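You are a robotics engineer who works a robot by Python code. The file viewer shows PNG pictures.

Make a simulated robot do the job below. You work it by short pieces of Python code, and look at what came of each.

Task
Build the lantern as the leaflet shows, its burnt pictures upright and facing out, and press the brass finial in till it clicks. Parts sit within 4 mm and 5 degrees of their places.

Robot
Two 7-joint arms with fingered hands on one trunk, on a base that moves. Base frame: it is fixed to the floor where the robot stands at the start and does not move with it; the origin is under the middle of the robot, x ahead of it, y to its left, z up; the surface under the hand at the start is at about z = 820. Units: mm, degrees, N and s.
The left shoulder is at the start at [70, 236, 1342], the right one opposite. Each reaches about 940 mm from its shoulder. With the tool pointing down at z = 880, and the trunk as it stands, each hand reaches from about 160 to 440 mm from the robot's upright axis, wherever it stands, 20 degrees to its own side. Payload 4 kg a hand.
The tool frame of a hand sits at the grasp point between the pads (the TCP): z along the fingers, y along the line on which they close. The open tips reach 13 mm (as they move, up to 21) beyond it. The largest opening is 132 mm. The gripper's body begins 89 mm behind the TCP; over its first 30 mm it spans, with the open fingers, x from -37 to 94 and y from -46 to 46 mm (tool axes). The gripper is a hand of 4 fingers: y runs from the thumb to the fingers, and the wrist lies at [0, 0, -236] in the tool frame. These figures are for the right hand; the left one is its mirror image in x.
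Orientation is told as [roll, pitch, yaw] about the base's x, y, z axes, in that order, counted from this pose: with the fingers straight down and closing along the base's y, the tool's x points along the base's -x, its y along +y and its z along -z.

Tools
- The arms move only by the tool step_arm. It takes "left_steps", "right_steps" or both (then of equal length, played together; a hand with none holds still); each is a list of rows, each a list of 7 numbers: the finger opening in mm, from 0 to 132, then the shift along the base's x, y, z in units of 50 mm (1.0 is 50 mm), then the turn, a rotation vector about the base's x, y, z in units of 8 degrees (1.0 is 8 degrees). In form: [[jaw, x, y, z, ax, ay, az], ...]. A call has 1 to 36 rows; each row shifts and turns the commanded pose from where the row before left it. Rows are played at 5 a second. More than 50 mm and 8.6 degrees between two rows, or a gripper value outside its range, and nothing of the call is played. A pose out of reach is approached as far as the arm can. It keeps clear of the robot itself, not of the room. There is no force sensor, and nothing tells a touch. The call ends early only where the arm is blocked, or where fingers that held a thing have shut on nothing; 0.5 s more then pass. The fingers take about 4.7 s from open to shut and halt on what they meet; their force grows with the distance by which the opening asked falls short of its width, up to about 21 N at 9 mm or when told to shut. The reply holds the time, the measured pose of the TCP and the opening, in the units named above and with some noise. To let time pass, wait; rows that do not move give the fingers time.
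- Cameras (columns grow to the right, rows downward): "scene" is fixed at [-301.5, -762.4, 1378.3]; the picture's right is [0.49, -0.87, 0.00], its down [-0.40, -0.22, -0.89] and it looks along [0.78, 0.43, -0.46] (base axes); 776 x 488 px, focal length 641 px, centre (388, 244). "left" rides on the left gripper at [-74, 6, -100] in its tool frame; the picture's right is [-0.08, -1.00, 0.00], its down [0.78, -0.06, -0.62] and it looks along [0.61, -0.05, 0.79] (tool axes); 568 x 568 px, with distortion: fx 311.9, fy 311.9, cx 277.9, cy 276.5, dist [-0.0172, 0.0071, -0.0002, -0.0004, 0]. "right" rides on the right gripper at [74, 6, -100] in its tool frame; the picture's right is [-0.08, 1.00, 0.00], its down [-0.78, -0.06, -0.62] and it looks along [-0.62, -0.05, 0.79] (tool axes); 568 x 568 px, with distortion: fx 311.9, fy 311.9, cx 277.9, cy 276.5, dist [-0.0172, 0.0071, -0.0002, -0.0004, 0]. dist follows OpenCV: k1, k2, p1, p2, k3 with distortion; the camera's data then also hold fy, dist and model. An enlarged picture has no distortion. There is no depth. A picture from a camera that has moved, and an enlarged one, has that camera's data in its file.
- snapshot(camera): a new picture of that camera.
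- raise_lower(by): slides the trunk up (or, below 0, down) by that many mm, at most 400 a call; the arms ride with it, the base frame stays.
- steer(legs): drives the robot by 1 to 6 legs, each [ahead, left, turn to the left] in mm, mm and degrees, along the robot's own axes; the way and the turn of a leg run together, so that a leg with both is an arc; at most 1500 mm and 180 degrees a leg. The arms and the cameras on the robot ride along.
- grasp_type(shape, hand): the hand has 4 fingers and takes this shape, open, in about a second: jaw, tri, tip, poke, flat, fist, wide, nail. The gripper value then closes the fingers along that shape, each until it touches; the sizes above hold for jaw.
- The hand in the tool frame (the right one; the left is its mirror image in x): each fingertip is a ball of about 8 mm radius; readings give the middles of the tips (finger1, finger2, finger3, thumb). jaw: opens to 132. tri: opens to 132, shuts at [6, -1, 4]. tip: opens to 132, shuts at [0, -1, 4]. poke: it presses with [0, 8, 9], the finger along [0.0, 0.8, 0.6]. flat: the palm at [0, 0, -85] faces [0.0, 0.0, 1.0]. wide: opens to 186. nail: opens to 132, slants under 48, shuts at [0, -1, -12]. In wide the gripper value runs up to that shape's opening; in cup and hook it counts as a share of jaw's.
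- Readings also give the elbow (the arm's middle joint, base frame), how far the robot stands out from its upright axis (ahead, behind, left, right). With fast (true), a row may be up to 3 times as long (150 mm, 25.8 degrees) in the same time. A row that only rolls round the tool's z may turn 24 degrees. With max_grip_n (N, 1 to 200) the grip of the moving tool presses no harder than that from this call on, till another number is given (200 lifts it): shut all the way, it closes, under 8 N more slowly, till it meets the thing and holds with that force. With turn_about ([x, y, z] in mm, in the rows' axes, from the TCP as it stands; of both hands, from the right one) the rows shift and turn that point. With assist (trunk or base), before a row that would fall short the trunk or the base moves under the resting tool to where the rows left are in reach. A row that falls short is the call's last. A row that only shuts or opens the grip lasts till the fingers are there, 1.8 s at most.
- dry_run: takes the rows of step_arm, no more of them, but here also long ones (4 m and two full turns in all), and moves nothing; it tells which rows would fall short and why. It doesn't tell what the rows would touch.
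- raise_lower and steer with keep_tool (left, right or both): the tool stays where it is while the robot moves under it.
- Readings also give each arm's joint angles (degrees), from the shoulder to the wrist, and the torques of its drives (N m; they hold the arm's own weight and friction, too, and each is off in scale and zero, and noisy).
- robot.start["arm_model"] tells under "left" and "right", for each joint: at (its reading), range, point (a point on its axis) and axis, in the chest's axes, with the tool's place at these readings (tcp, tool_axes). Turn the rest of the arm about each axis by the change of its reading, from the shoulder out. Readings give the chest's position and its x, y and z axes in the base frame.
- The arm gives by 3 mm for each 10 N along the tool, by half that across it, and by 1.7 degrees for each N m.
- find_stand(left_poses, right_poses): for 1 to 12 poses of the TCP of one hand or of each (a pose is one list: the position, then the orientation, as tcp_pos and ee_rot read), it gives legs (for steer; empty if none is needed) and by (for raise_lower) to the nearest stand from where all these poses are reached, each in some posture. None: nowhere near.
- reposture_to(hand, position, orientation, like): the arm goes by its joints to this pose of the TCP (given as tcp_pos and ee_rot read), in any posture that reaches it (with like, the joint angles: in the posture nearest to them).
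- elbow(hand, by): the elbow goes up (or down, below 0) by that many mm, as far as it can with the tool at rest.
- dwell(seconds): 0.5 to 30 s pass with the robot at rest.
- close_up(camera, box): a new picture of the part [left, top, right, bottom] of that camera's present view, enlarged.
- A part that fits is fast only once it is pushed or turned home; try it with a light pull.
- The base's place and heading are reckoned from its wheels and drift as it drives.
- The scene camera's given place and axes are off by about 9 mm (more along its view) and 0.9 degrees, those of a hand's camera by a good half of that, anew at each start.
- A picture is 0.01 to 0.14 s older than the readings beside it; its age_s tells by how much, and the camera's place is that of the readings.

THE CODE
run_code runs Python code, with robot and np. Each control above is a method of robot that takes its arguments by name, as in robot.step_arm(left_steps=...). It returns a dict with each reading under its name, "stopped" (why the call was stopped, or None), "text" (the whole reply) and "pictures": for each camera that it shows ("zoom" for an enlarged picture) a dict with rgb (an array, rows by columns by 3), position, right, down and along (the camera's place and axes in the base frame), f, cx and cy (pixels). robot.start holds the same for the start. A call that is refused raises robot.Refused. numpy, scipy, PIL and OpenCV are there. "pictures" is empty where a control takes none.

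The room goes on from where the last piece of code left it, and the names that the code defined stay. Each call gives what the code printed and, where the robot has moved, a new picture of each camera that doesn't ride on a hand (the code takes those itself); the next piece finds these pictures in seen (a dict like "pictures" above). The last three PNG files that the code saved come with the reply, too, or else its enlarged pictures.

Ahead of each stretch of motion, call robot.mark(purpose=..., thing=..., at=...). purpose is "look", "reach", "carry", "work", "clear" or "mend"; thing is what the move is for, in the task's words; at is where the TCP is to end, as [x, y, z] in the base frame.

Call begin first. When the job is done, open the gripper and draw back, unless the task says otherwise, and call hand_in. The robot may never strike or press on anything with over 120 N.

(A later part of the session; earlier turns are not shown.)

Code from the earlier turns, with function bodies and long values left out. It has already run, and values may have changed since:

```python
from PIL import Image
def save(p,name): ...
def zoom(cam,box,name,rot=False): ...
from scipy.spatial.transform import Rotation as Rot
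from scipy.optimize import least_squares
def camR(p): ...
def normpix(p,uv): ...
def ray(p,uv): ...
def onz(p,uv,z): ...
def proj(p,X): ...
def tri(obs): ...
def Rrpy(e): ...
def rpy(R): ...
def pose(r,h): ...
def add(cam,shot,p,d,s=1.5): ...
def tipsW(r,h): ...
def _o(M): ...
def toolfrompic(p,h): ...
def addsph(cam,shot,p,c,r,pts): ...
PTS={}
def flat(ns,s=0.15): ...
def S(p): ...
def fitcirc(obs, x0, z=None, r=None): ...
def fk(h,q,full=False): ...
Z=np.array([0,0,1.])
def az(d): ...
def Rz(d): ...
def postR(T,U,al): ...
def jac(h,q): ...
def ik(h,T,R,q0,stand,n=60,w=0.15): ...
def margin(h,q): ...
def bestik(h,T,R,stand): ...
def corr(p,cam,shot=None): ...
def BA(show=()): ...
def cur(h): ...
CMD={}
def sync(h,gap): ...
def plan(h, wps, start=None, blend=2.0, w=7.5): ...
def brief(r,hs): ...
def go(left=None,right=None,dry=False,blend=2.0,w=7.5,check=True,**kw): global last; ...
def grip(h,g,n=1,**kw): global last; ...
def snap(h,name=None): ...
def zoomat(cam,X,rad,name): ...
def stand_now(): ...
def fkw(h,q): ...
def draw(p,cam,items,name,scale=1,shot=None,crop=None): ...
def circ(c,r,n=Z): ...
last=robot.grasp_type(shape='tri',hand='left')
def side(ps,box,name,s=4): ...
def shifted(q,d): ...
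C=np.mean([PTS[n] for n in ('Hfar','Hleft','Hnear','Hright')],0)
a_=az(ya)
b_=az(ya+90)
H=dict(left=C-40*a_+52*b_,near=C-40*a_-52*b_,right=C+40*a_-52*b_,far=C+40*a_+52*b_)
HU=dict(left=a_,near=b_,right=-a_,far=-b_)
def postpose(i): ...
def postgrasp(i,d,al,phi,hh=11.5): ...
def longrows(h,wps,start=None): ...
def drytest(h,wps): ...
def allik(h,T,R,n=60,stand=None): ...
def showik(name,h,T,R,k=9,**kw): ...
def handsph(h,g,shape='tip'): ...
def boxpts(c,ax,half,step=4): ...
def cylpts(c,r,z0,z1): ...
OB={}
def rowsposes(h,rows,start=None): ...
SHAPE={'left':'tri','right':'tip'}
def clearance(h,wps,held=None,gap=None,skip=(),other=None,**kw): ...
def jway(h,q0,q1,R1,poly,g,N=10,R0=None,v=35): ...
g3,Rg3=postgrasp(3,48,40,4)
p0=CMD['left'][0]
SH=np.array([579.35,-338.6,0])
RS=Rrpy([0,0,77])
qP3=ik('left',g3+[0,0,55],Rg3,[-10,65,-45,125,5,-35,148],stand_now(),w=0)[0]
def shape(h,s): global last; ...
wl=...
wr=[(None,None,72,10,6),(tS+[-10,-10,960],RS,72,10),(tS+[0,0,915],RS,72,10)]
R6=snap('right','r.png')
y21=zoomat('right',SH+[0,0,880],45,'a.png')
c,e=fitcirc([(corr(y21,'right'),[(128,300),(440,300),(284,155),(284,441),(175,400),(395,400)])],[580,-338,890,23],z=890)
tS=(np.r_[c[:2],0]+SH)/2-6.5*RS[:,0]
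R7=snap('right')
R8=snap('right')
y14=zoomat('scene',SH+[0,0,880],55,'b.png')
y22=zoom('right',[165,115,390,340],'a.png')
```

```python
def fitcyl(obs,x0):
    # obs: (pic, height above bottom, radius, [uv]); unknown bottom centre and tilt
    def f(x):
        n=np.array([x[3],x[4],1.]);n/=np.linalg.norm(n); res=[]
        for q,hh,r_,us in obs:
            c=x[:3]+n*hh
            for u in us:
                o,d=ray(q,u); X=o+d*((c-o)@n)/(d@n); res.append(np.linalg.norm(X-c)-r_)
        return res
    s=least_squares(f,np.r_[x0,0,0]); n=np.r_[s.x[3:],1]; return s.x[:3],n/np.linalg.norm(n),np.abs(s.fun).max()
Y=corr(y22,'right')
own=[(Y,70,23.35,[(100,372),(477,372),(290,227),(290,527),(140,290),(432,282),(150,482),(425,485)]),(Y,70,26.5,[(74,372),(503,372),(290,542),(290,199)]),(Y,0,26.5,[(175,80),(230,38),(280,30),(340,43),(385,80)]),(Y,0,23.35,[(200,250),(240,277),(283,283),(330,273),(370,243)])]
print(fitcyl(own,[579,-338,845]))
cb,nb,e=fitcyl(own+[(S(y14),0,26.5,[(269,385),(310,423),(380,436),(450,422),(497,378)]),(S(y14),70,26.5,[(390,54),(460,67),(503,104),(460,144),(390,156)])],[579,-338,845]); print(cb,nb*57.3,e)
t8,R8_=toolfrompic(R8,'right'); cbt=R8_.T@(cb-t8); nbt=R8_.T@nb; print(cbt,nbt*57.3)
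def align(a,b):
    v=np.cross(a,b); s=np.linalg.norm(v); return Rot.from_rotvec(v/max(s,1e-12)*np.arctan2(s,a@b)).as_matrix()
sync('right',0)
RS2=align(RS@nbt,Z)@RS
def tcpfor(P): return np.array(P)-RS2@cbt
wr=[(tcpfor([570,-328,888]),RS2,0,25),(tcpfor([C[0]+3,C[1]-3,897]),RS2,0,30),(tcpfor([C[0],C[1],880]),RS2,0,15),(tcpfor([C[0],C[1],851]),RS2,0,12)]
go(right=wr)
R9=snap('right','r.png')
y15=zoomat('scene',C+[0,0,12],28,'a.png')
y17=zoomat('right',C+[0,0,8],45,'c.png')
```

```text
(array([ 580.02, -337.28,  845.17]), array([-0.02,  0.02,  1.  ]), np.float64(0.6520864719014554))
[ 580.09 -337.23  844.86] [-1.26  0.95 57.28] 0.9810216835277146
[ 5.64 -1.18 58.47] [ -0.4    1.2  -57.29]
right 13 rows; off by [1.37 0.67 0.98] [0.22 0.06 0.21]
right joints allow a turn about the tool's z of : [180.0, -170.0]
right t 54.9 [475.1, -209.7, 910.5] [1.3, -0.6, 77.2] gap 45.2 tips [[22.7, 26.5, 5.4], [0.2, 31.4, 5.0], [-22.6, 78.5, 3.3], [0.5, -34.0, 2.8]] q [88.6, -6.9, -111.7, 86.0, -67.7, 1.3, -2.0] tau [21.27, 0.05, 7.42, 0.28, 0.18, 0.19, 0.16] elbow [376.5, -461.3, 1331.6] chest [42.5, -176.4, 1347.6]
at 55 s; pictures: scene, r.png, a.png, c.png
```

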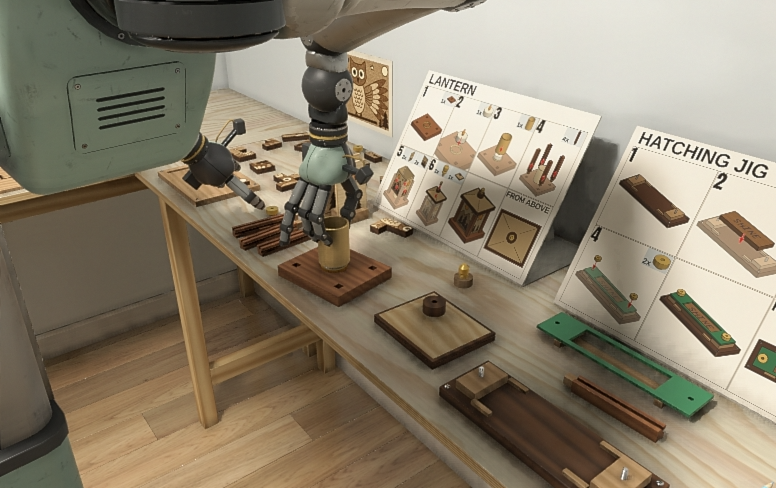

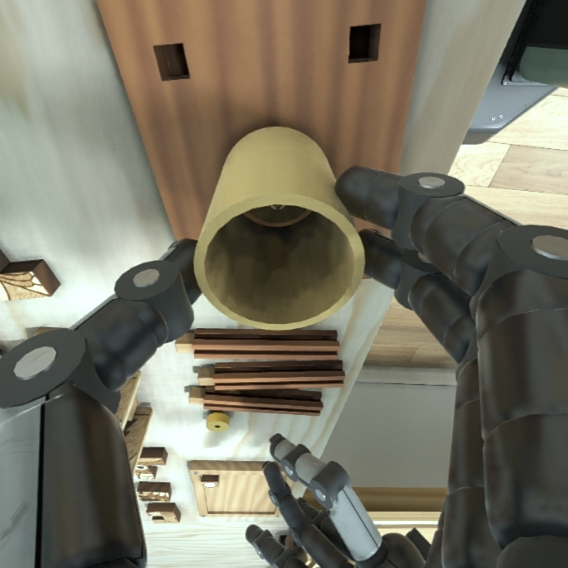

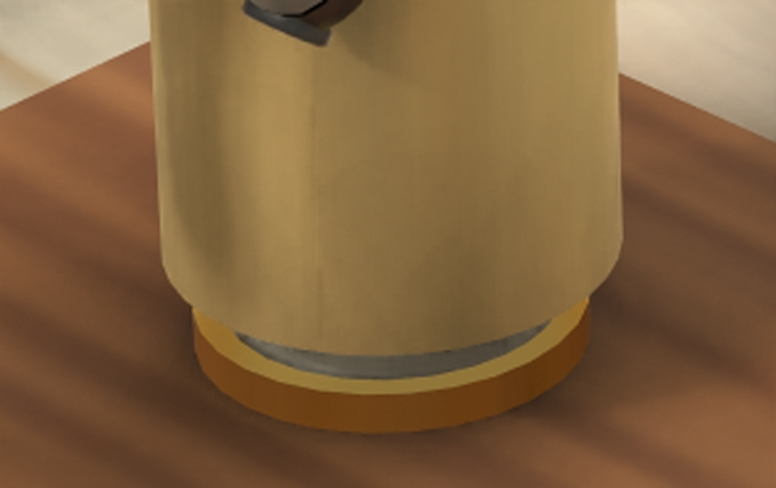

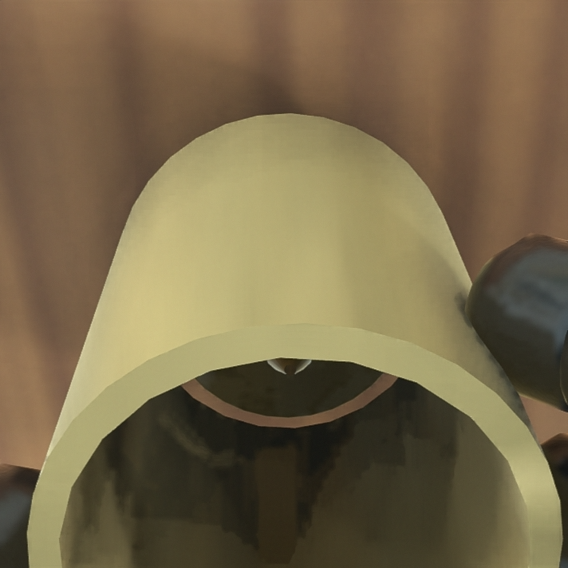

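```python
Y=corr(y17,'right'); q=S(y15)
a,e=fitcirc([(Y,[(197,381),(225,403),(258,415),(288,418),(320,414),(352,401),(383,375)])],[472,-215,844,23],z=844.6,r=22.9); print(a,e)
b,e=fitcirc([(q,[(193,312),(215,350),(290,386),(380,395),(480,380),(560,345),(590,300)])],[472,-215,844,23],z=844.6,r=22.9); print(b,e)
Y2_=shifted(Y,np.r_[C[:2]-a[:2],0]); q2=shifted(q,np.r_[C[:2]-b[:2],0])
ob=lambda Y,q:[(Y,0,23.35,[(184,386),(220,412),(255,425),(288,428),(325,424),(362,408),(397,378)]),(Y,0,26.5,[(150,180),(215,128),(283,113),(355,129),(420,180)]),(Y,70,23.35,[(59,540),(529,535),(300,358),(130,417),(460,418)]),(q,0,26.5,[(163,265),(205,316),(290,348),(380,355),(490,342),(575,305),(622,245)])]
print(fitcyl(ob(Y,q),[472,-215,851])); print(fitcyl(ob(Y2_,q2),[472,-215,851]),C)
```

```text
[ 472.66 -212.81  844.6    22.9 ] 0.63
[ 473.03 -215.32  844.6    22.9 ] 0.28
(array([ 472.45, -215.48,  852.14]), array([ 0., -0.,  1.]), np.float64(0.672021603453139))
(array([ 471.53, -217.72,  852.61]), array([ 0.01, -0.  ,  1.  ]), np.float64(1.1795423289301254)) [ 472.51 -215.45  839.73]
at 55 s; pictures: none, as the robot has not moved
```

```python
print(fitcirc([(Y,[(197,381),(225,403),(258,415),(288,418),(320,414),(352,401),(383,375)])],[472,-215,844,23],z=857,r=18.9))
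q9=corr(R9,'right'); print(onz(q9,(171.5,61.5),839.7),H['right'],onz(q9,(364.5,43),839.7),H['near'])
```

```text
(array([ 471.99, -215.39,  857.  ,   18.9 ]), 0.08)
[ 499.29 -275.28  839.7 ] [ 499.84 -275.09  839.73] [ 420.81 -257.24  839.7 ] [ 421.87 -257.16  839.73]
at 55 s; pictures: none, as the robot has not moved
```

```python
p0=CMD['right'][0]
go(right=[(p0+[-0.55,0.05,-3],None,0,5),(p0+[-0.55,0.05,-12.8],None,0,4)],blend=1)
R10=snap('right'); side([R9,R10],[160,120,420,380],'b.png',2); print(toolfrompic(R9,'right')[0],toolfrompic(R10,'right')[0])
y15=zoomat('scene',C+[0,0,12],28,'a.png')
```

```text
right 5 rows; off by [-0.58  0.12  0.28] [0.22 0.06 0.21]
right joints allow a turn about the tool's z of : [180.0, -170.0]
right t 56.1 [472.6, -210.2, 897.0] [1.3, -0.6, 77.2] gap 45.2 tips [[22.7, 26.5, 5.4], [0.2, 31.4, 5.0], [-22.6, 78.5, 3.3], [0.5, -34.0, 2.8]] q [87.4, -7.2, -112.6, 85.0, -66.9, 0.5, -2.6] tau [20.95, -0.81, 6.66, 0.18, -0.04, 0.21, 0.12] elbow [378.6, -454.8, 1320.7] chest [42.7, -176.3, 1347.6]
[ 473.5  -210.14  909.96] [ 472.15 -210.11  898.13]
at 56 s; pictures: scene, b.png, a.png
```

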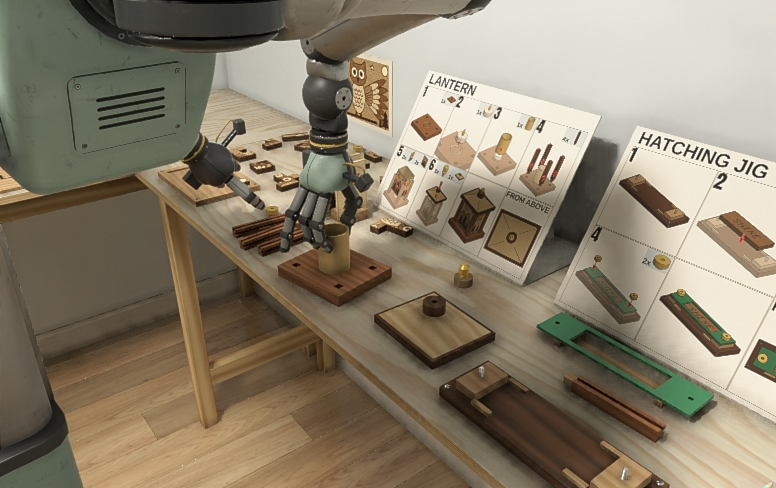

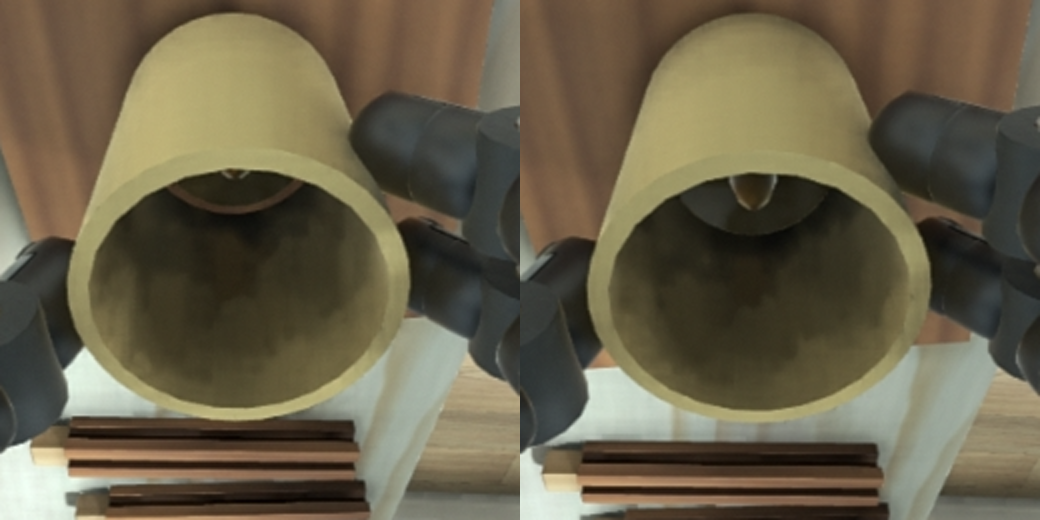

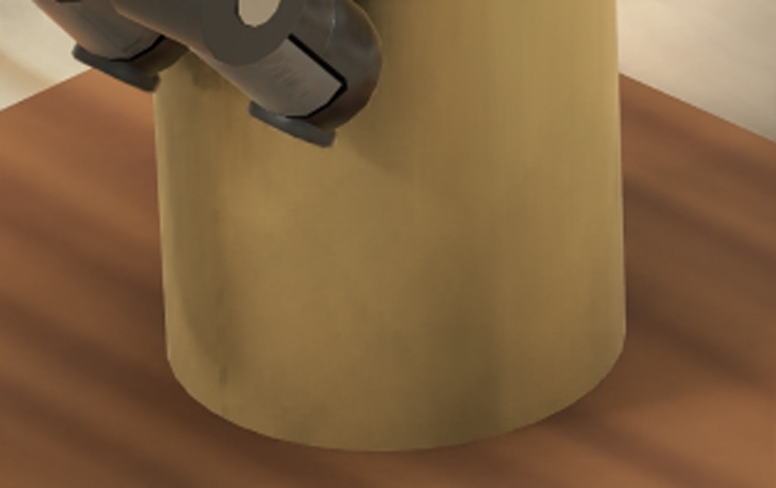

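```python
robot.mark(purpose='clear',thing='shade',at=[450,-480,985])
grip('right',68)
p0=CMD['right'][0]; RWT=postR(az(72),Z,15)
go(right=[(p0+[0,0,45],None,68,25),([465,-300,975],None,68),([450,-480,985],RWT,68)])
R11=snap('right','r.png'); L10=snap('left')
y23=zoomat('right',C+[0,0,10],105,'a.png')
y24=zoom('left',[215,95,485,375],'b.png')
```

```text
right joints allow a turn about the tool's z of : [180.0, -170.0]
right t 57.7 [472.3, -210.3, 896.9] [1.3, -0.6, 77.2] gap 67.3 tips [[22.7, 42.2, 5.0], [-0.2, 41.9, 5.4], [-23.0, 100.6, -11.2], [0.0, -43.9, 4.2]] q [87.4, -7.2, -112.6, 85.0, -66.9, 0.5, -2.6] tau [21.43, -0.41, 7.29, 0.27, 0.11, 0.32, 0.14] elbow [379.2, -459.3, 1318.8] chest [42.5, -176.4, 1347.6]
right 12 rows; off by [ 1.2 -0.4  0.7] [ 0.25  0.12 -0.05]
right joints allow a turn about the tool's z of : [200.0, -150.0]
right t 60.7 [451.2, -480.4, 985.7] [0.2, -15.2, 71.9] gap 67.4 tips [[22.7, 42.2, 5.0], [-0.2, 41.9, 5.4], [-23.0, 99.6, -9.0], [0.0, -43.9, 4.2]] q [99.8, 46.6, -112.7, 111.8, -59.3, 7.2, -25.1] tau [20.32, -1.42, 7.8, 0.45, 0.46, 0.27, 0.18] elbow [205.0, -723.9, 1373.6] chest [40.9, -176.7, 1341.7]
at 61 s; pictures: scene, r.png, a.png, b.png
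```

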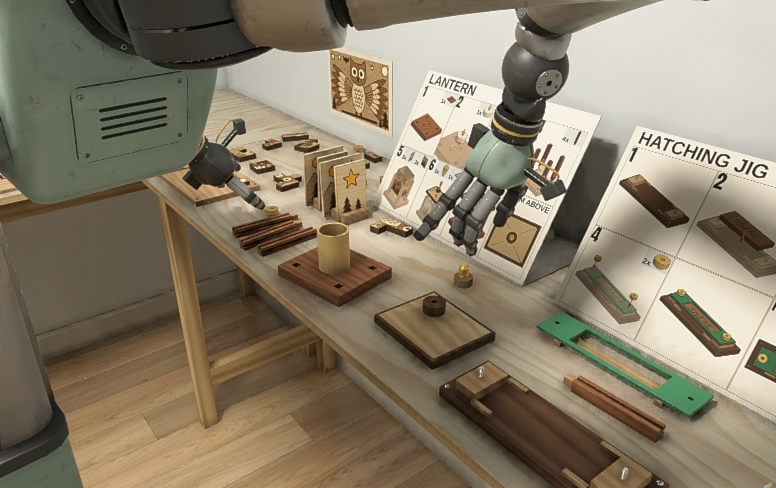

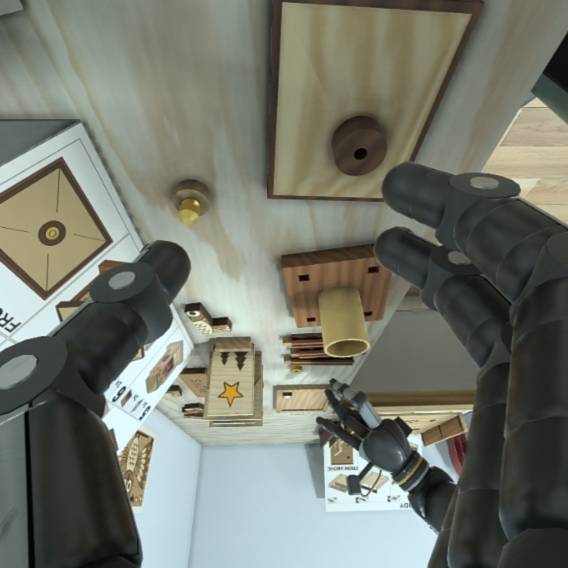

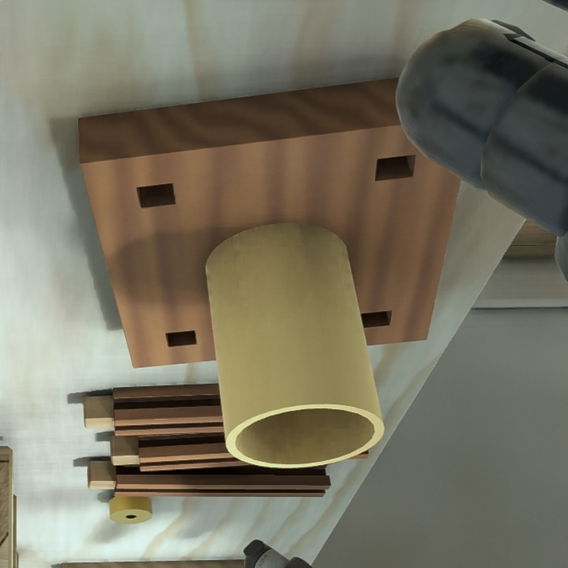

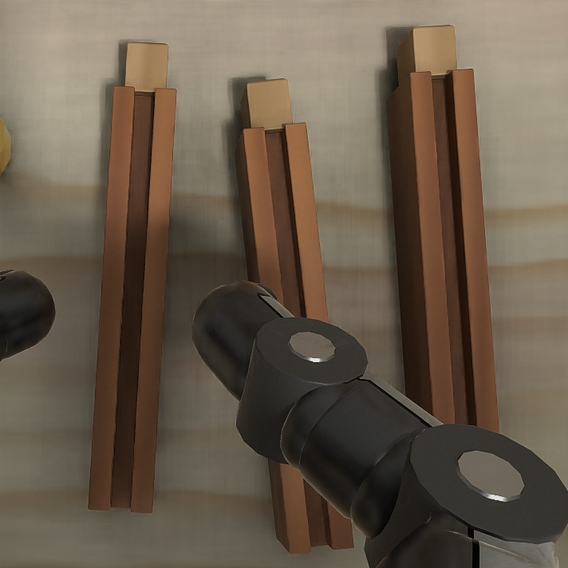

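```python
add('left','L10',y24,dict(P3a=(88,509),P3b=(152,513),P3c=(114,87),P3d=(176,89),P2c=(243,129),P2d=(305,123),P2a=(289,554),P1c=(410,73),P1d=(473,69)),2)
add('right','R11',y23,dict(Bright=(80,163),Bright0=(78,117),Bfar=(133,368),Bleft=(428,340),Hright=(156,195.5),Hnear=(395,168),Hfar=(181,339)))
BA(['P3a','P3b','P3c','P2a','P2c','P1c','Hfar','Hleft','Hnear','Hright'])
C=np.mean([PTS[n] for n in ('Hfar','Hleft','Hnear','Hright')],0)
H=dict(left=C-40*a_+52*b_,near=C-40*a_-52*b_,right=C+40*a_-52*b_,far=C+40*a_+52*b_)
Y=corr(y24,'left'); t,R=toolfrompic(L10,'left'); print(t,rpy(R),last['left_tcp_pos'])
def ontool(q,uv,x,t,R):
    o,d=ray(q,uv); o=R.T@(o-t); d=R.T@d; return o+d*(x-o[0])/d[0]
print('IP',ontool(Y,(312,346),-11,t,R),ontool(Y,(368,360),-10.3,t,R),'MCP',ontool(Y,(490,476),-12,t,R))
q=corr(L10,'left'); print('DIP',ontool(q,(164,249),-9.5,t,R),'PIP',ontool(q,(90,312),-10.5,t,R))
for i in (3,2):
    g,Rg=postgrasp(i,48,40,4); top,T=postpose(i-1); Sx=np.cross(T,Z)
    for n,v in (('tip',[0,-23.5,4.1]),('IP',ontool(Y,(312,346),-11,t,R)*[0,1,1])):
        X=g+Rg@np.array(v)-top; print(i,n,'along',X@T,'to neighbour face',-X@Sx-9,'height',X[2]+9)
```

```text
cost 27.1 n 464 [8.15 9.57] G [0.45 2.01 0.04]
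scene [-5.88  1.94 -5.35 -0.33 -0.19  0.04]
left [ 2.88  2.77  0.5  -0.46  0.11  0.12]
right [-0.18 -0.   14.25 -0.47 -0.28  0.08]
L0 [ 0.14  0.6  -0.16 -0.06  0.02  0.03]
L10 [ 0.38 -0.03  0.12  0.    0.02  0.01]
L2 [-0.4  -0.44 -0.14  0.06 -0.03 -0.05]
L3 [ 0.01  0.12 -0.04 -0.02  0.    0.01]
R0 [ 0.22  0.35  0.12 -0.04 -0.    0.03]
R11 [ 0.4  -0.17  0.12  0.03  0.04 -0.02]
R2 [-0.2  -0.05  0.1   0.   -0.03 -0.02]
R5 [-0.14  0.06  0.09 -0.01 -0.01  0.02]
Hfar [ 523.61 -173.3   839.71]
Hleft [ 445.47 -155.62  839.7 ]
Hnear [ 422.16 -256.99  839.71]
Hright [ 500.15 -275.02  839.71]
P1c [585.31 -87.21 837.54]
P2a [474.76  -2.17 837.54]
P2c [589.37 -37.64 837.54]
P3a [508.16  44.66 837.58]
P3b [500.24  28.65 837.6 ]
P3c [615.08  -8.72 837.58]
[]
[545.25  16.88 890.29] [  4.96 -39.77 -29.53] [545.5, 15.8, 890.5]
IP [-11.   -31.81 -16.09] [-10.3  -41.11 -18.16] MCP [-12.   -49.31 -44.87]
DIP [ -9.5   37.08 -11.5 ] PIP [-10.5   47.04 -43.71]
3 tip along 60.108963428469146 to neighbour face 14.892868311958743 height 10.089976386220087
3 IP along 45.77307174032608 to neighbour face 7.772783217614666 height 24.937333718072637
2 tip along 36.24988010654206 to neighbour face 11.818107893617217 height 10.089976386220087
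2 IP along 23.767132202573343 to neighbour face 1.7984069494356572 height 24.937333718072637
at 61 s; pictures: none, as the robot has not moved
```

```python
g3,Rg3=postgrasp(3,50,40,3,12.3)
robot.mark(purpose='reach',thing='post',at=g3.tolist())
sync('left',28)
go(left=[(g3+[0,0,18],Rg3,28,22),(g3,Rg3,28,10)])
L11=snap('left','l.png'); t,R=toolfrompic(L11,'left'); print(t-g3)
y25=zoomat('scene',g3,35,'a.png')
y26=zoomat('right',g3,60,'b.png')
```

```text
left 6 rows; off by [-0.54 -1.86  1.08] [-0.29 -0.03 -0.01]
left joints allow a turn about the tool's z of : [340.0, -10.0]
left t 62.4 [545.8, 13.6, 836.5] [3.6, -40.1, -28.8] gap 27.8 tips [[-23.4, 100.4, -9.0], [0.4, 22.5, 4.5], [23.0, 100.6, -10.7], [0.2, -22.3, 3.8]] q [50.5, 78.1, -114.5, 121.7, 18.1, -38.8, 164.4] tau [5.36, 7.91, 1.83, 3.74, 0.32, 0.19, 0.04] elbow [348.2, 320.7, 1267.5] chest [41.0, -177.1, 1340.2]
[-1.54 -1.48  1.2 ]
at 62 s; pictures: scene, l.png, a.png, b.png
```

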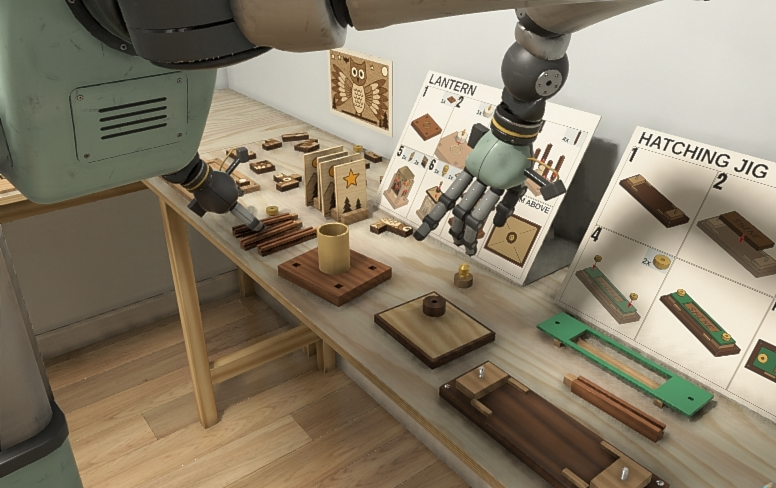

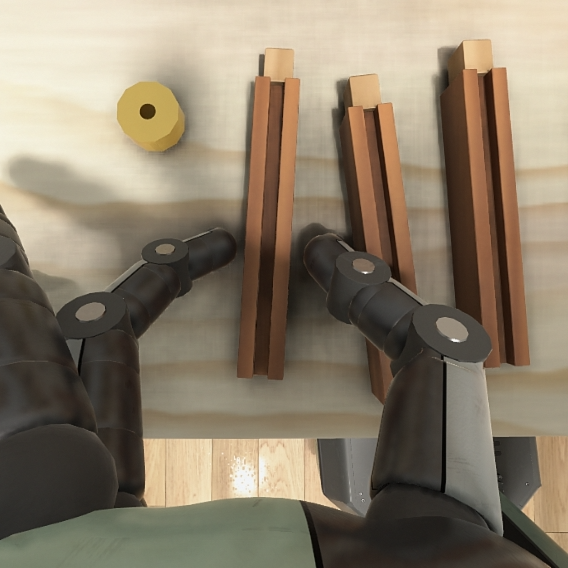

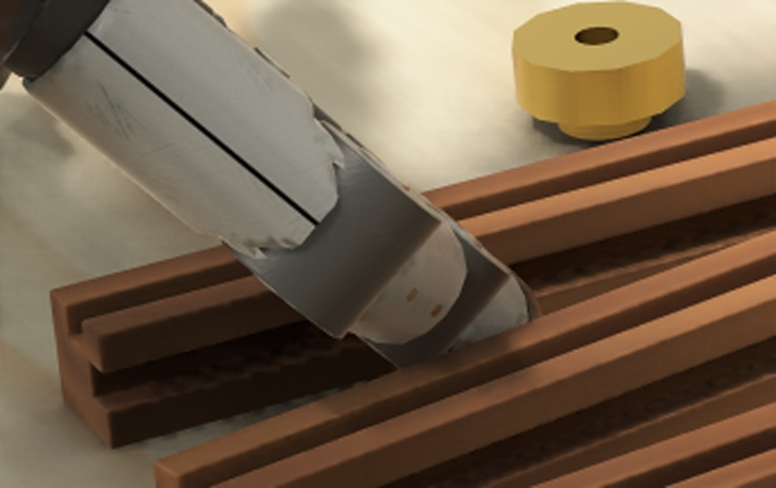

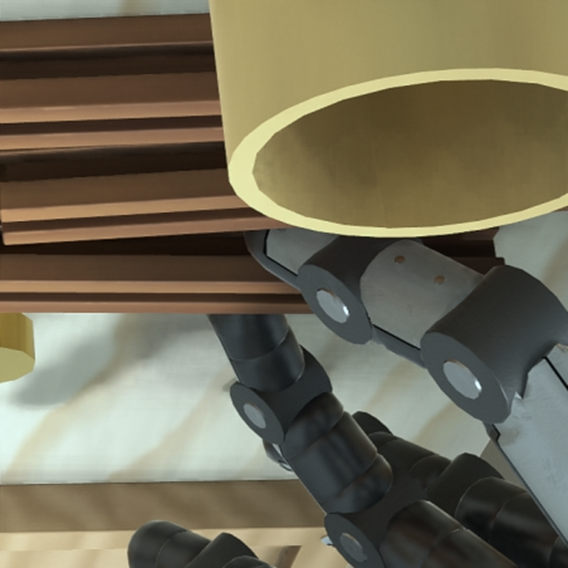

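```python
y27=zoom('left',[200,35,550,400],'a.png')
```

```text
at 62 s; pictures: a.png
```

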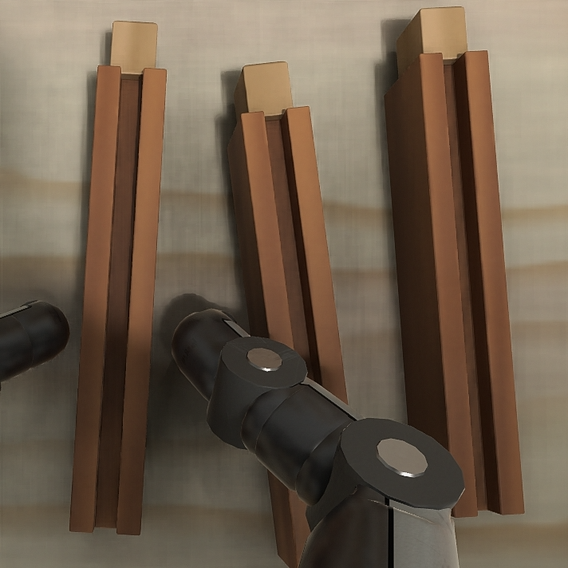

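```python
def register(q,pts,rot=0.08):
    # small correction of a camera from known points: pts = [(X,uv)]
    R=camR(q)
    def mk(x):
        z=dict(q); z['position']=q['position']+x[:3]; z['right'],z['down'],z['along']=(Rot.from_rotvec(np.radians(x[3:])).as_matrix()@R).T; return z
    X=np.array([p[0] for p in pts]);U=np.array([p[1] for p in pts],float)
    s=least_squares(lambda x:np.r_[(proj(mk(x),X)-U).ravel()/1.5,x[:3]/1.5,x[3:]/rot],np.zeros(6),diff_step=None)
    return mk(s.x),s.x,np.round(s.fun[:-6].reshape(-1,2)*1.5,1)
d=dict(P3a=(69,531),P3b=(141,535),P3c=(97,66),P3d=(167,69),P2c=(241,113),P2d=(309,106),P1c=(419,54),P1d=(487,50),P1b=(525,513))
q,x,res=register(corr(y27,'left'),[(PTS[k],v) for k,v in d.items()]); print(x,res.tolist())
t,R=toolfrompic(L11,'left'); top,T=postpose(3); Sx=np.cross(T,Z)
for v in last['left_fingertips']:
    X=t+x[:3]+R@np.array(v)-top; print('along',round(X@T,1),'side',round(X@Sx,1),'height',round(X[2]+9.15,1))
```

```text
[ 0.64  0.74 -0.68 -0.01 -0.02 -0.06] [[0.2, -0.6], [-0.9, -0.6], [1.4, 0.0], [-0.5, -0.9], [-0.9, 0.0], [-1.2, 0.6], [1.6, 0.2], [0.8, 0.3], [-0.7, 0.8]]
along 58.5 side -98.0 height 43.2
along 49.2 side -21.4 height 13.7
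along 22.0 side -99.5 height 14.5
along 49.0 side 23.4 height 12.2
at 62 s; pictures: none, as the robot has not moved
```

```python
grip('left',0,max_grip_n=10)
L12=snap('left')
y28=zoomat('scene',g3+[10,-5,5],45,'b.png')
side([L11,L12],[170,30,400,400],'a.png',2)
```

```text
left joints allow a turn about the tool's z of : [340.0, -10.0]
left t 63.9 [544.7, 13.0, 835.3] [3.4, -40.0, -28.7] gap 15.2 tips [[-22.4, 94.0, -5.4], [-0.2, 12.0, 5.0], [22.9, 92.4, -3.3], [-0.3, -18.1, 2.7]] q [50.4, 78.1, -114.5, 121.7, 18.1, -38.8, 164.4] tau [6.01, 7.92, 2.31, 2.76, 0.64, -0.46, -0.08] elbow [348.2, 320.7, 1267.5] chest [41.1, -177.3, 1340.1]
at 64 s; pictures: scene, b.png, a.png
```

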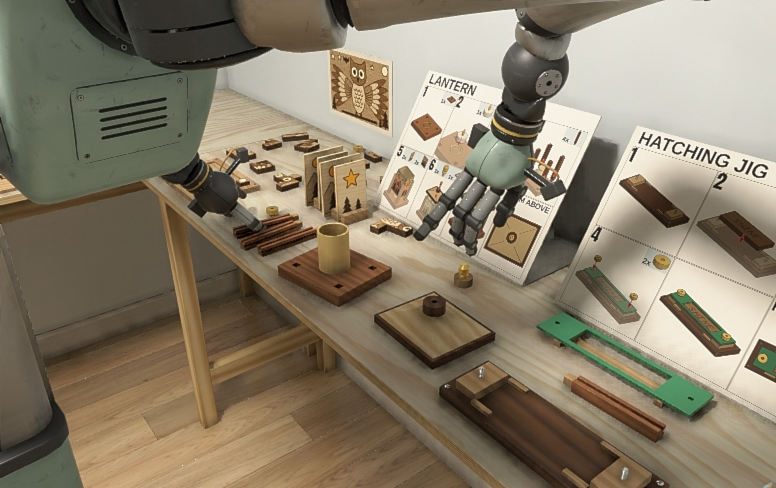

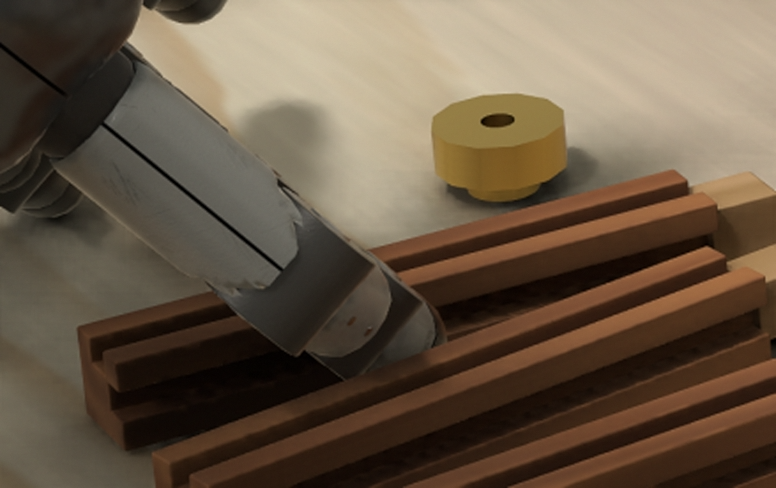

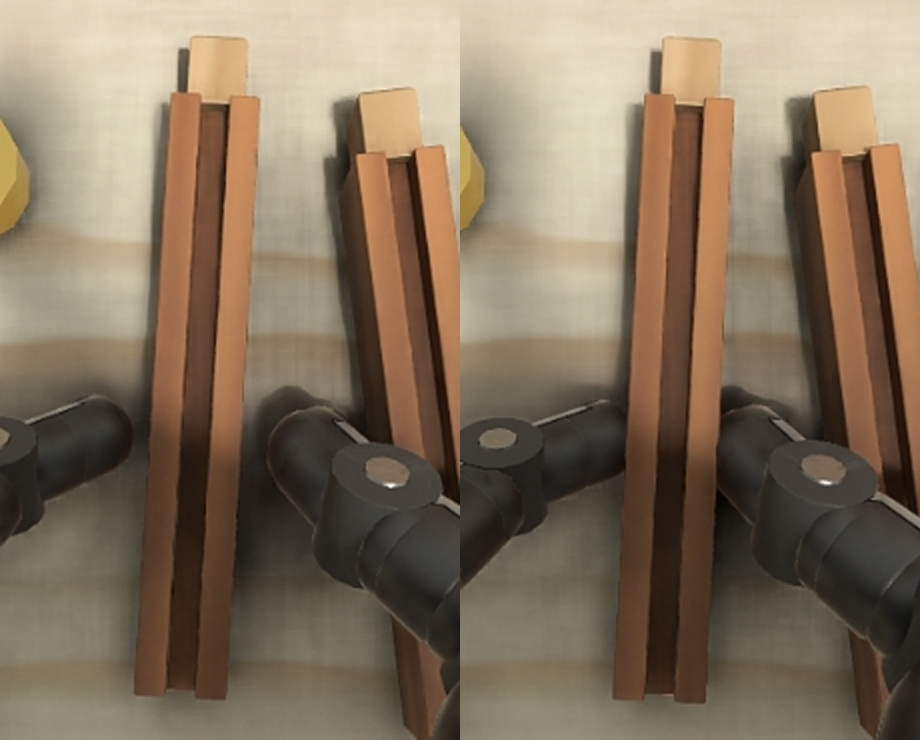

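```python
robot.mark(purpose='carry',thing='post',at=(H['right']+[0,0,73]).tolist())
go(left=[(CMD['left'][0]+[0,0,27],None,0,9)])
L13=snap('left')
y28=zoomat('scene',g3+[10,-5,20],50,'b.png')
side([L12,L13],[170,30,400,400],'a.png',2)
y29=zoom('left',[100,35,460,395],'c.png')
```

```text
left 5 rows; off by [-0.64 -1.16 -0.62] [-0.06  0.07  0.02]
left joints allow a turn about the tool's z of : [340.0, 0.0]
left t 65.5 [545.7, 14.3, 861.8] [3.8, -39.9, -28.9] gap 14.5 tips [[-23.2, 84.0, 1.2], [0.4, 14.4, 5.1], [23.7, 85.4, 0.5], [-0.2, -17.5, 3.6]] q [52.1, 81.7, -112.4, 126.0, 13.7, -40.2, 165.3] tau [7.22, 7.54, 3.85, 4.75, 1.15, 0.05, 0.12] elbow [335.0, 332.2, 1282.9] chest [41.5, -176.8, 1340.1]
at 66 s; pictures: scene, b.png, a.png, c.png
```

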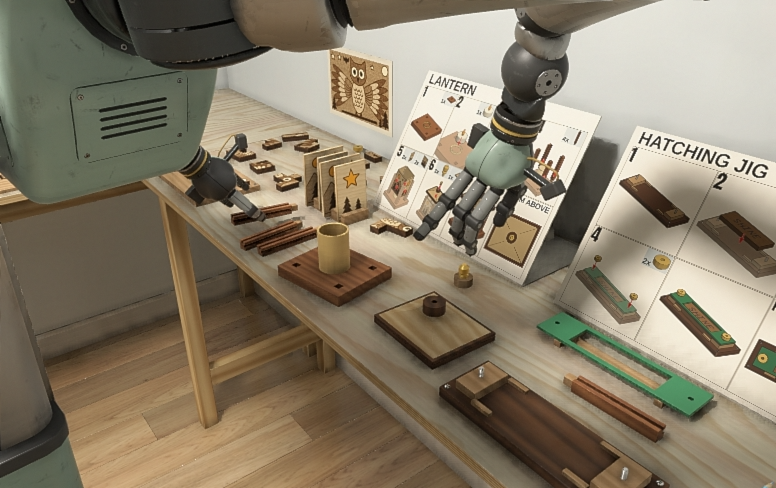

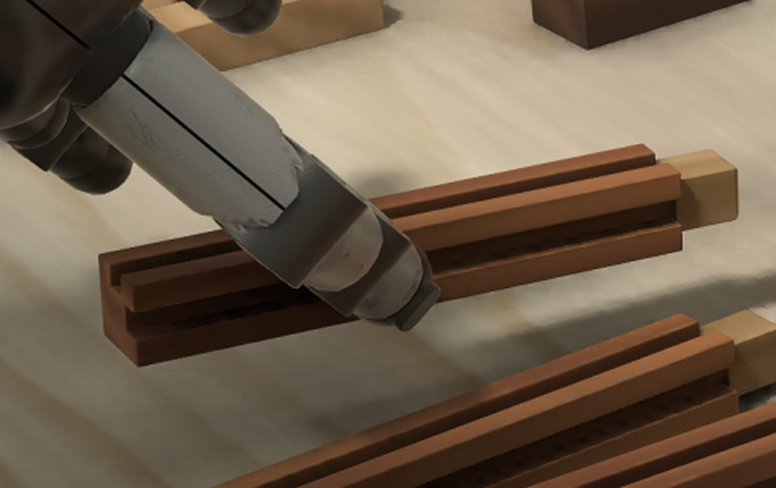

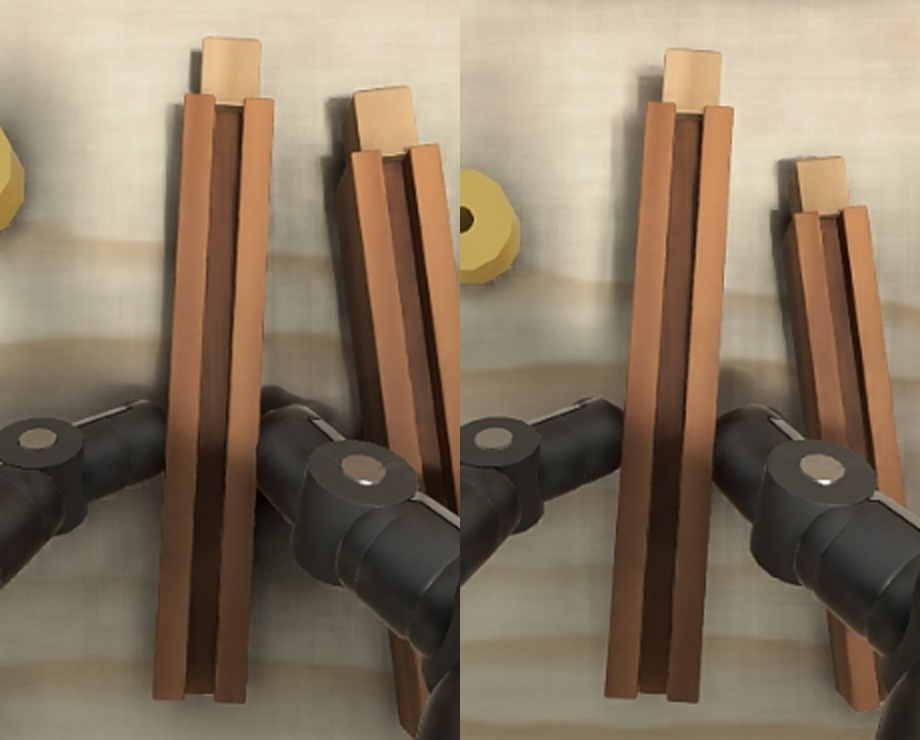

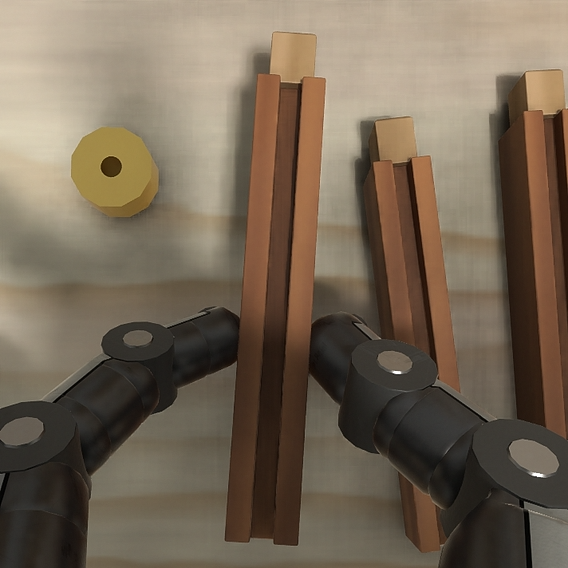

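```python
w_=8.85;k_=5.8
PM=dict(a=(w_,-w_,0),b=(w_,w_,0),c=(w_,-w_,120),d=(w_,w_,120),a0=(-w_,-w_,0),b0=(-w_,w_,0),c0=(-w_,-w_,120),d0=(-w_,w_,120),e=(k_,-k_,134),f=(k_,k_,134),e0=(-k_,-k_,134),f0=(-k_,k_,134))
def fitpose(model,obs,t0,R0,show=True):
    def mk(x): return np.array(t0)+x[:3],Rot.from_rotvec(np.radians(x[3:])).as_matrix()@R0
    def f(x):
        t,R=mk(x); return np.concatenate([(proj(q,t+np.array([model[k] for k in d])@R.T)-np.array(list(d.values()))).ravel() for q,d in obs]+[x/30])
    s=least_squares(f,np.zeros(6),loss='soft_l1',f_scale=2)
    if show: print('res',np.round(s.fun[:-6].reshape(-1,2),1).tolist())
    return mk(s.x)
def PR(T,U): return np.c_[U,np.cross(T,U),T]
top,T=postpose(3)
tp,Rp=fitpose(PM,[(corr(y29,'left'),dict(a=(225,541),b=(298,546),c=(258,74),d=(326,78))),(S(y28),dict(a=(98,254),b=(132,282),c=(644,144),d=(681,171),b0=(140,367),d0=(682,249),a0=(104,336)))],top+[0,0,27],PR(T,Z))
print('world turn',np.degrees(Rot.from_matrix(PR(T,Z).T@Rp).as_rotvec()))
print('tenon',Rp.T@(tri([(corr(y29,'left'),(317,34)),(S(y28),(737,169))])[0]-tp),Rp.T@(tri([(corr(y29,'left'),(272,31)),(S(y28),(712,149))])[0]-tp))
t,R=toolfrompic(L13,'left'); tpt,Rpt=R.T@(tp-t),R.T@Rp; print(tpt,Rpt)
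def postTCP(hole,gapz):
    Rw=PR(-Z,HU[hole]); R=Rw@Rpt.T; return H[hole]+[0,0,134+gapz]-R@tpt,R
def heldpost(): return np.array([list(tpt+Rpt[:,2]*s)+[12] for s in np.linspace(5,128,9)])
OB['shade']=cylpts(C,26.5,840,910)
sync('left',0)
Tt,Rt=postTCP('right',14); print(Tt,rpy(Rt))
qt=ik('left',Tt,Rt,[52,29,-99,120,-21,-95,32],stand_now(),w=0)[0]; print(qt)
p0=CMD['left'][0]
wl=[(p0+[-5,0,50],None,0,25)]+jway('left',last['left_joint angles'],qt,Rt,[(0,p0+[-5,0,50]),(0.3,[535,-40,985]),(0.6,[525,-160,1030]),(0.85,[Tt[0]+8,Tt[1]+8,1020]),(1,Tt+[0,0,35])],0)+[(Tt,Rt,0,15)]
for w in wl:
    if w[1] is not None: print(w[0],w[1][:,2],w[1]@Rpt[:,2])
clearance('left',wl,held=heldpost(),gap=15,w=8.3)
go(left=wl,dry=True,w=8.3);
```

```text
res [[1.1, -2.1], [-0.1, -2.1], [0.9, 2.4], [-0.1, 1.6], [0.1, 0.0], [-0.3, 1.2], [-1.4, -0.5], [-0.8, -0.9], [-1.5, -1.8], [1.5, -0.2], [1.2, -0.7]]
world turn [-0.21 -2.7  -1.35]
tenon [  5.4    5.75 134.9 ] [  5.63  -6.54 135.14]
[ 39.71  -1.7  -25.75] [[-0.68 -0.04 -0.73]
 [ 0.07 -1.   -0.01]
 [-0.73 -0.06  0.68]]
[ 491.89 -274.54  941.08] [  0.8   47.29 163.36]
[ 45.03  32.97 -88.04 125.61 -20.06 -93.02  19.19]
[538.75  -3.38 936.6 ] [ 0.58 -0.24 -0.78] [ 0.77 -0.63 -0.1 ]
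[536.87 -21.69 960.8 ] [ 0.57 -0.23 -0.79] [ 0.61 -0.77 -0.19]
[535. -40. 985.] [ 0.57 -0.23 -0.79] [ 0.43 -0.85 -0.31]
[ 531.67  -80.   1000.  ] [ 0.57 -0.22 -0.79] [ 0.25 -0.86 -0.44]
[ 528.33 -120.   1015.  ] [ 0.59 -0.21 -0.78] [ 0.1  -0.81 -0.57]
[ 525. -160. 1030.] [ 0.6  -0.21 -0.77] [-0.03 -0.71 -0.71]
[ 514.96 -202.62 1026.  ] [ 0.62 -0.21 -0.75] [-0.1  -0.56 -0.82]
[ 504.91 -245.24 1022.  ] [ 0.65 -0.21 -0.73] [-0.12 -0.38 -0.92]
[ 497.22 -269.21 1005.36] [ 0.67 -0.22 -0.71] [-0.08 -0.19 -0.98]
[ 491.89 -274.54  976.08] [ 0.7  -0.22 -0.68] [ 0.  0. -1.]
[ 491.89 -274.54  941.08] [ 0.7  -0.22 -0.68] [ 0.  0. -1.]
left 27 rows; clearance {'rack': (36.1, 1, [-54, -3, 61]), 'base': (8.2, 27, [-54, -3, 61]), 'shade': (26.7, 27, [0, -17, 4]), 'table': (24.7, 1, [-54, -3, 61])}
27 rows; left hand would fall short: row 13, 16, 18 (row 13: joint 4, 5 at its end (1 is at the shoulder); short by 21.0 mm and 8.0 degrees; another posture of the arm reaches the last pose; with assist the robot looks for a place from which the rows are in reach)
left fingertips at the last pose, as now bent (base frame): [[453.0, -351.0, 924.0], [491.0, -290.0, 937.0], [481.0, -361.0, 958.0], [500.0, -259.0, 938.0]]
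at 66 s; pictures: scene
```

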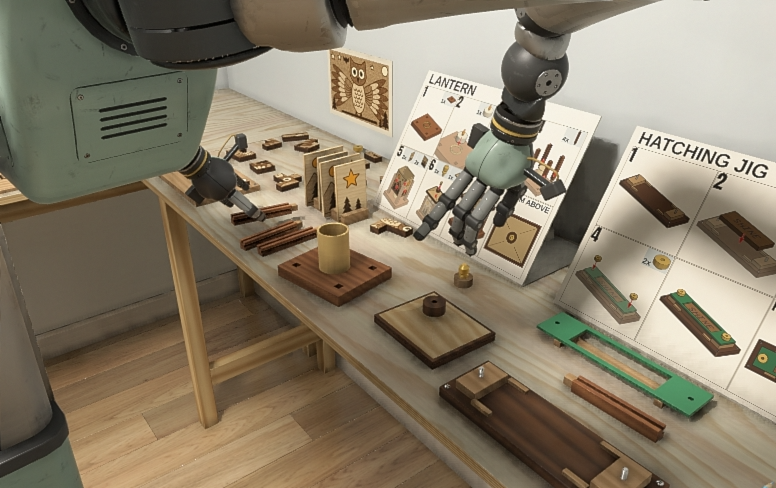

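```python
for k in ('e','f','e0','f0'): PM[k]=PM[k][:2]+(135,)
def postTCP(hole,gapz):
    Rw=PR(-Z,HU[hole]); R=Rw@Rpt.T; return H[hole]+[0,0,135+gapz]-R@tpt,R
Tt,Rt=postTCP('right',12)
wl=[(p0+[-3,-3,22],None,0,25)]+jway('left',last['left_joint angles'],qt,Rt,[(0,p0+[-3,-3,22]),(0.3,[545,-55,925]),(0.6,[552,-165,955]),(0.85,[535,-250,962]),(1,Tt+[0,0,15])],0)+[(Tt,Rt,0,12)]
clearance('left',wl,held=heldpost(),gap=15,w=8.3)
go(left=wl,dry=True,w=8.3);
```

```text
left 25 rows; clearance {'rack': (30.0, 6, [-54, -3, 61]), 'base': (7.2, 25, [-54, -3, 61]), 'shade': (26.0, 25, [0, -17, 4]), 'table': (24.5, 1, [-54, -3, 61])}
25 rows; every row is in reach
left fingertips at the last pose, as now bent (base frame): [[453.0, -351.0, 922.0], [491.0, -290.0, 936.0], [482.0, -361.0, 957.0], [500.0, -259.0, 936.0]]
at 66 s; pictures: scene
```

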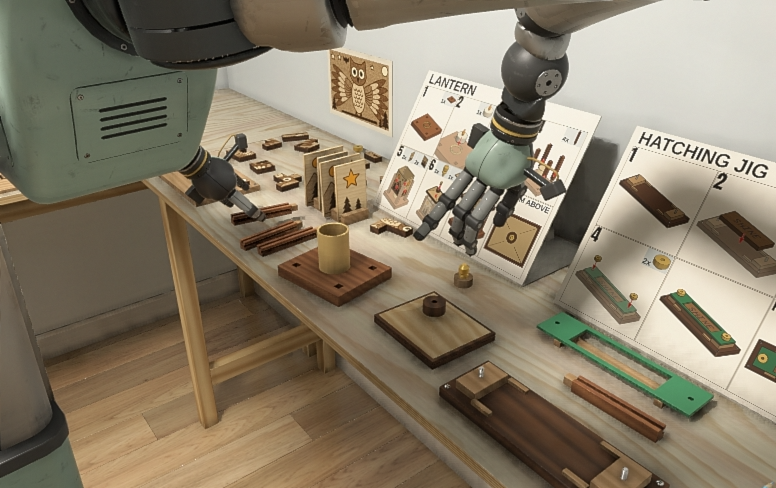

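```python
go(left=wl,w=8.3)
L14=snap('left'); R12=snap('right')
hc=H['right']
v1=zoomat('scene',hc+[0,0,72],82,'a.png')
v2=zoomat('right',hc+[0,0,80],95,'b.png')
v3=zoom('left',[85,0,485,400],'c.png')
```

```text
left 25 rows; off by [ 0.71 -0.56  0.12] [0.28 0.22 0.06]
left joints allow a turn about the tool's z of : [60.0, -20.0]
left t 71.5 [492.6, -275.1, 940.2] [0.5, 47.0, 163.2] gap 15.1 tips [[-23.2, 84.0, 1.2], [0.4, 14.4, 5.1], [22.8, 83.8, 0.6], [0.6, -17.4, 2.3]] q [99.9, -16.0, -138.9, 122.6, -81.7, -48.8, 151.9] tau [14.7, 2.09, 2.31, 1.2, -1.13, -0.37, 0.21] elbow [454.2, -189.1, 1375.4] chest [43.2, -181.1, 1341.1]
at 72 s; pictures: scene, a.png, b.png, c.png
```

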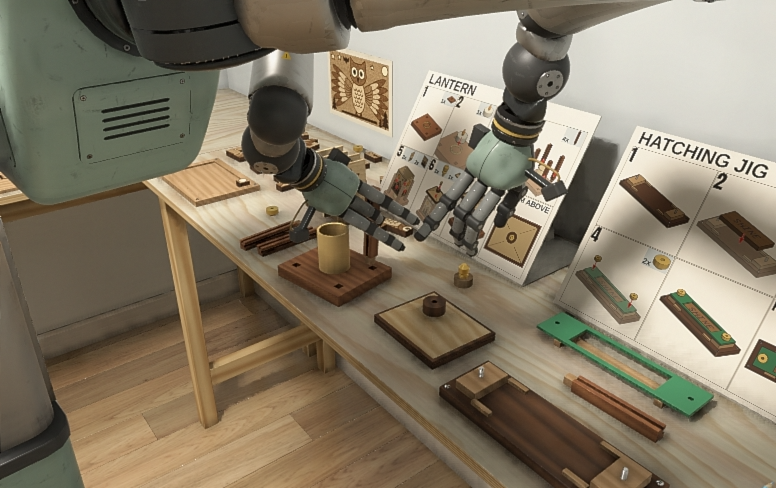

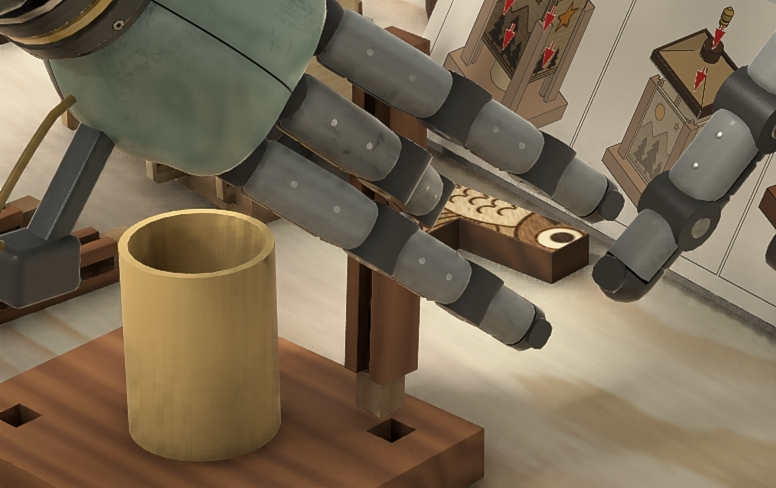

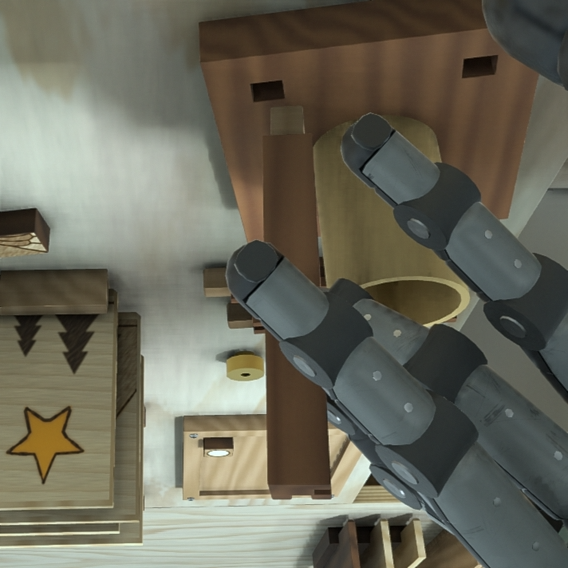

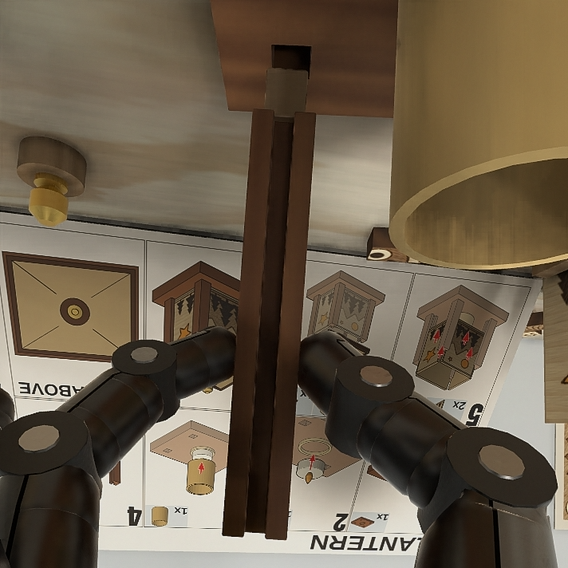

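```python
def bright(p,name,gam=0.6):
    im=(255*(p['rgb']/255.)**gam).astype(np.uint8); Image.fromarray(im).save(name)
v4=zoomat('scene',hc+[0,0,16],24,'a.png'); bright(v4,'a.png')
v5=zoomat('right',hc+[0,0,16],26,'b.png'); bright(v5,'b.png')
v6=zoomat('left',hc+[0,0,14],22,'c.png'); bright(v6,'c.png')
```

```text
at 72 s; pictures: a.png, b.png, c.png
```

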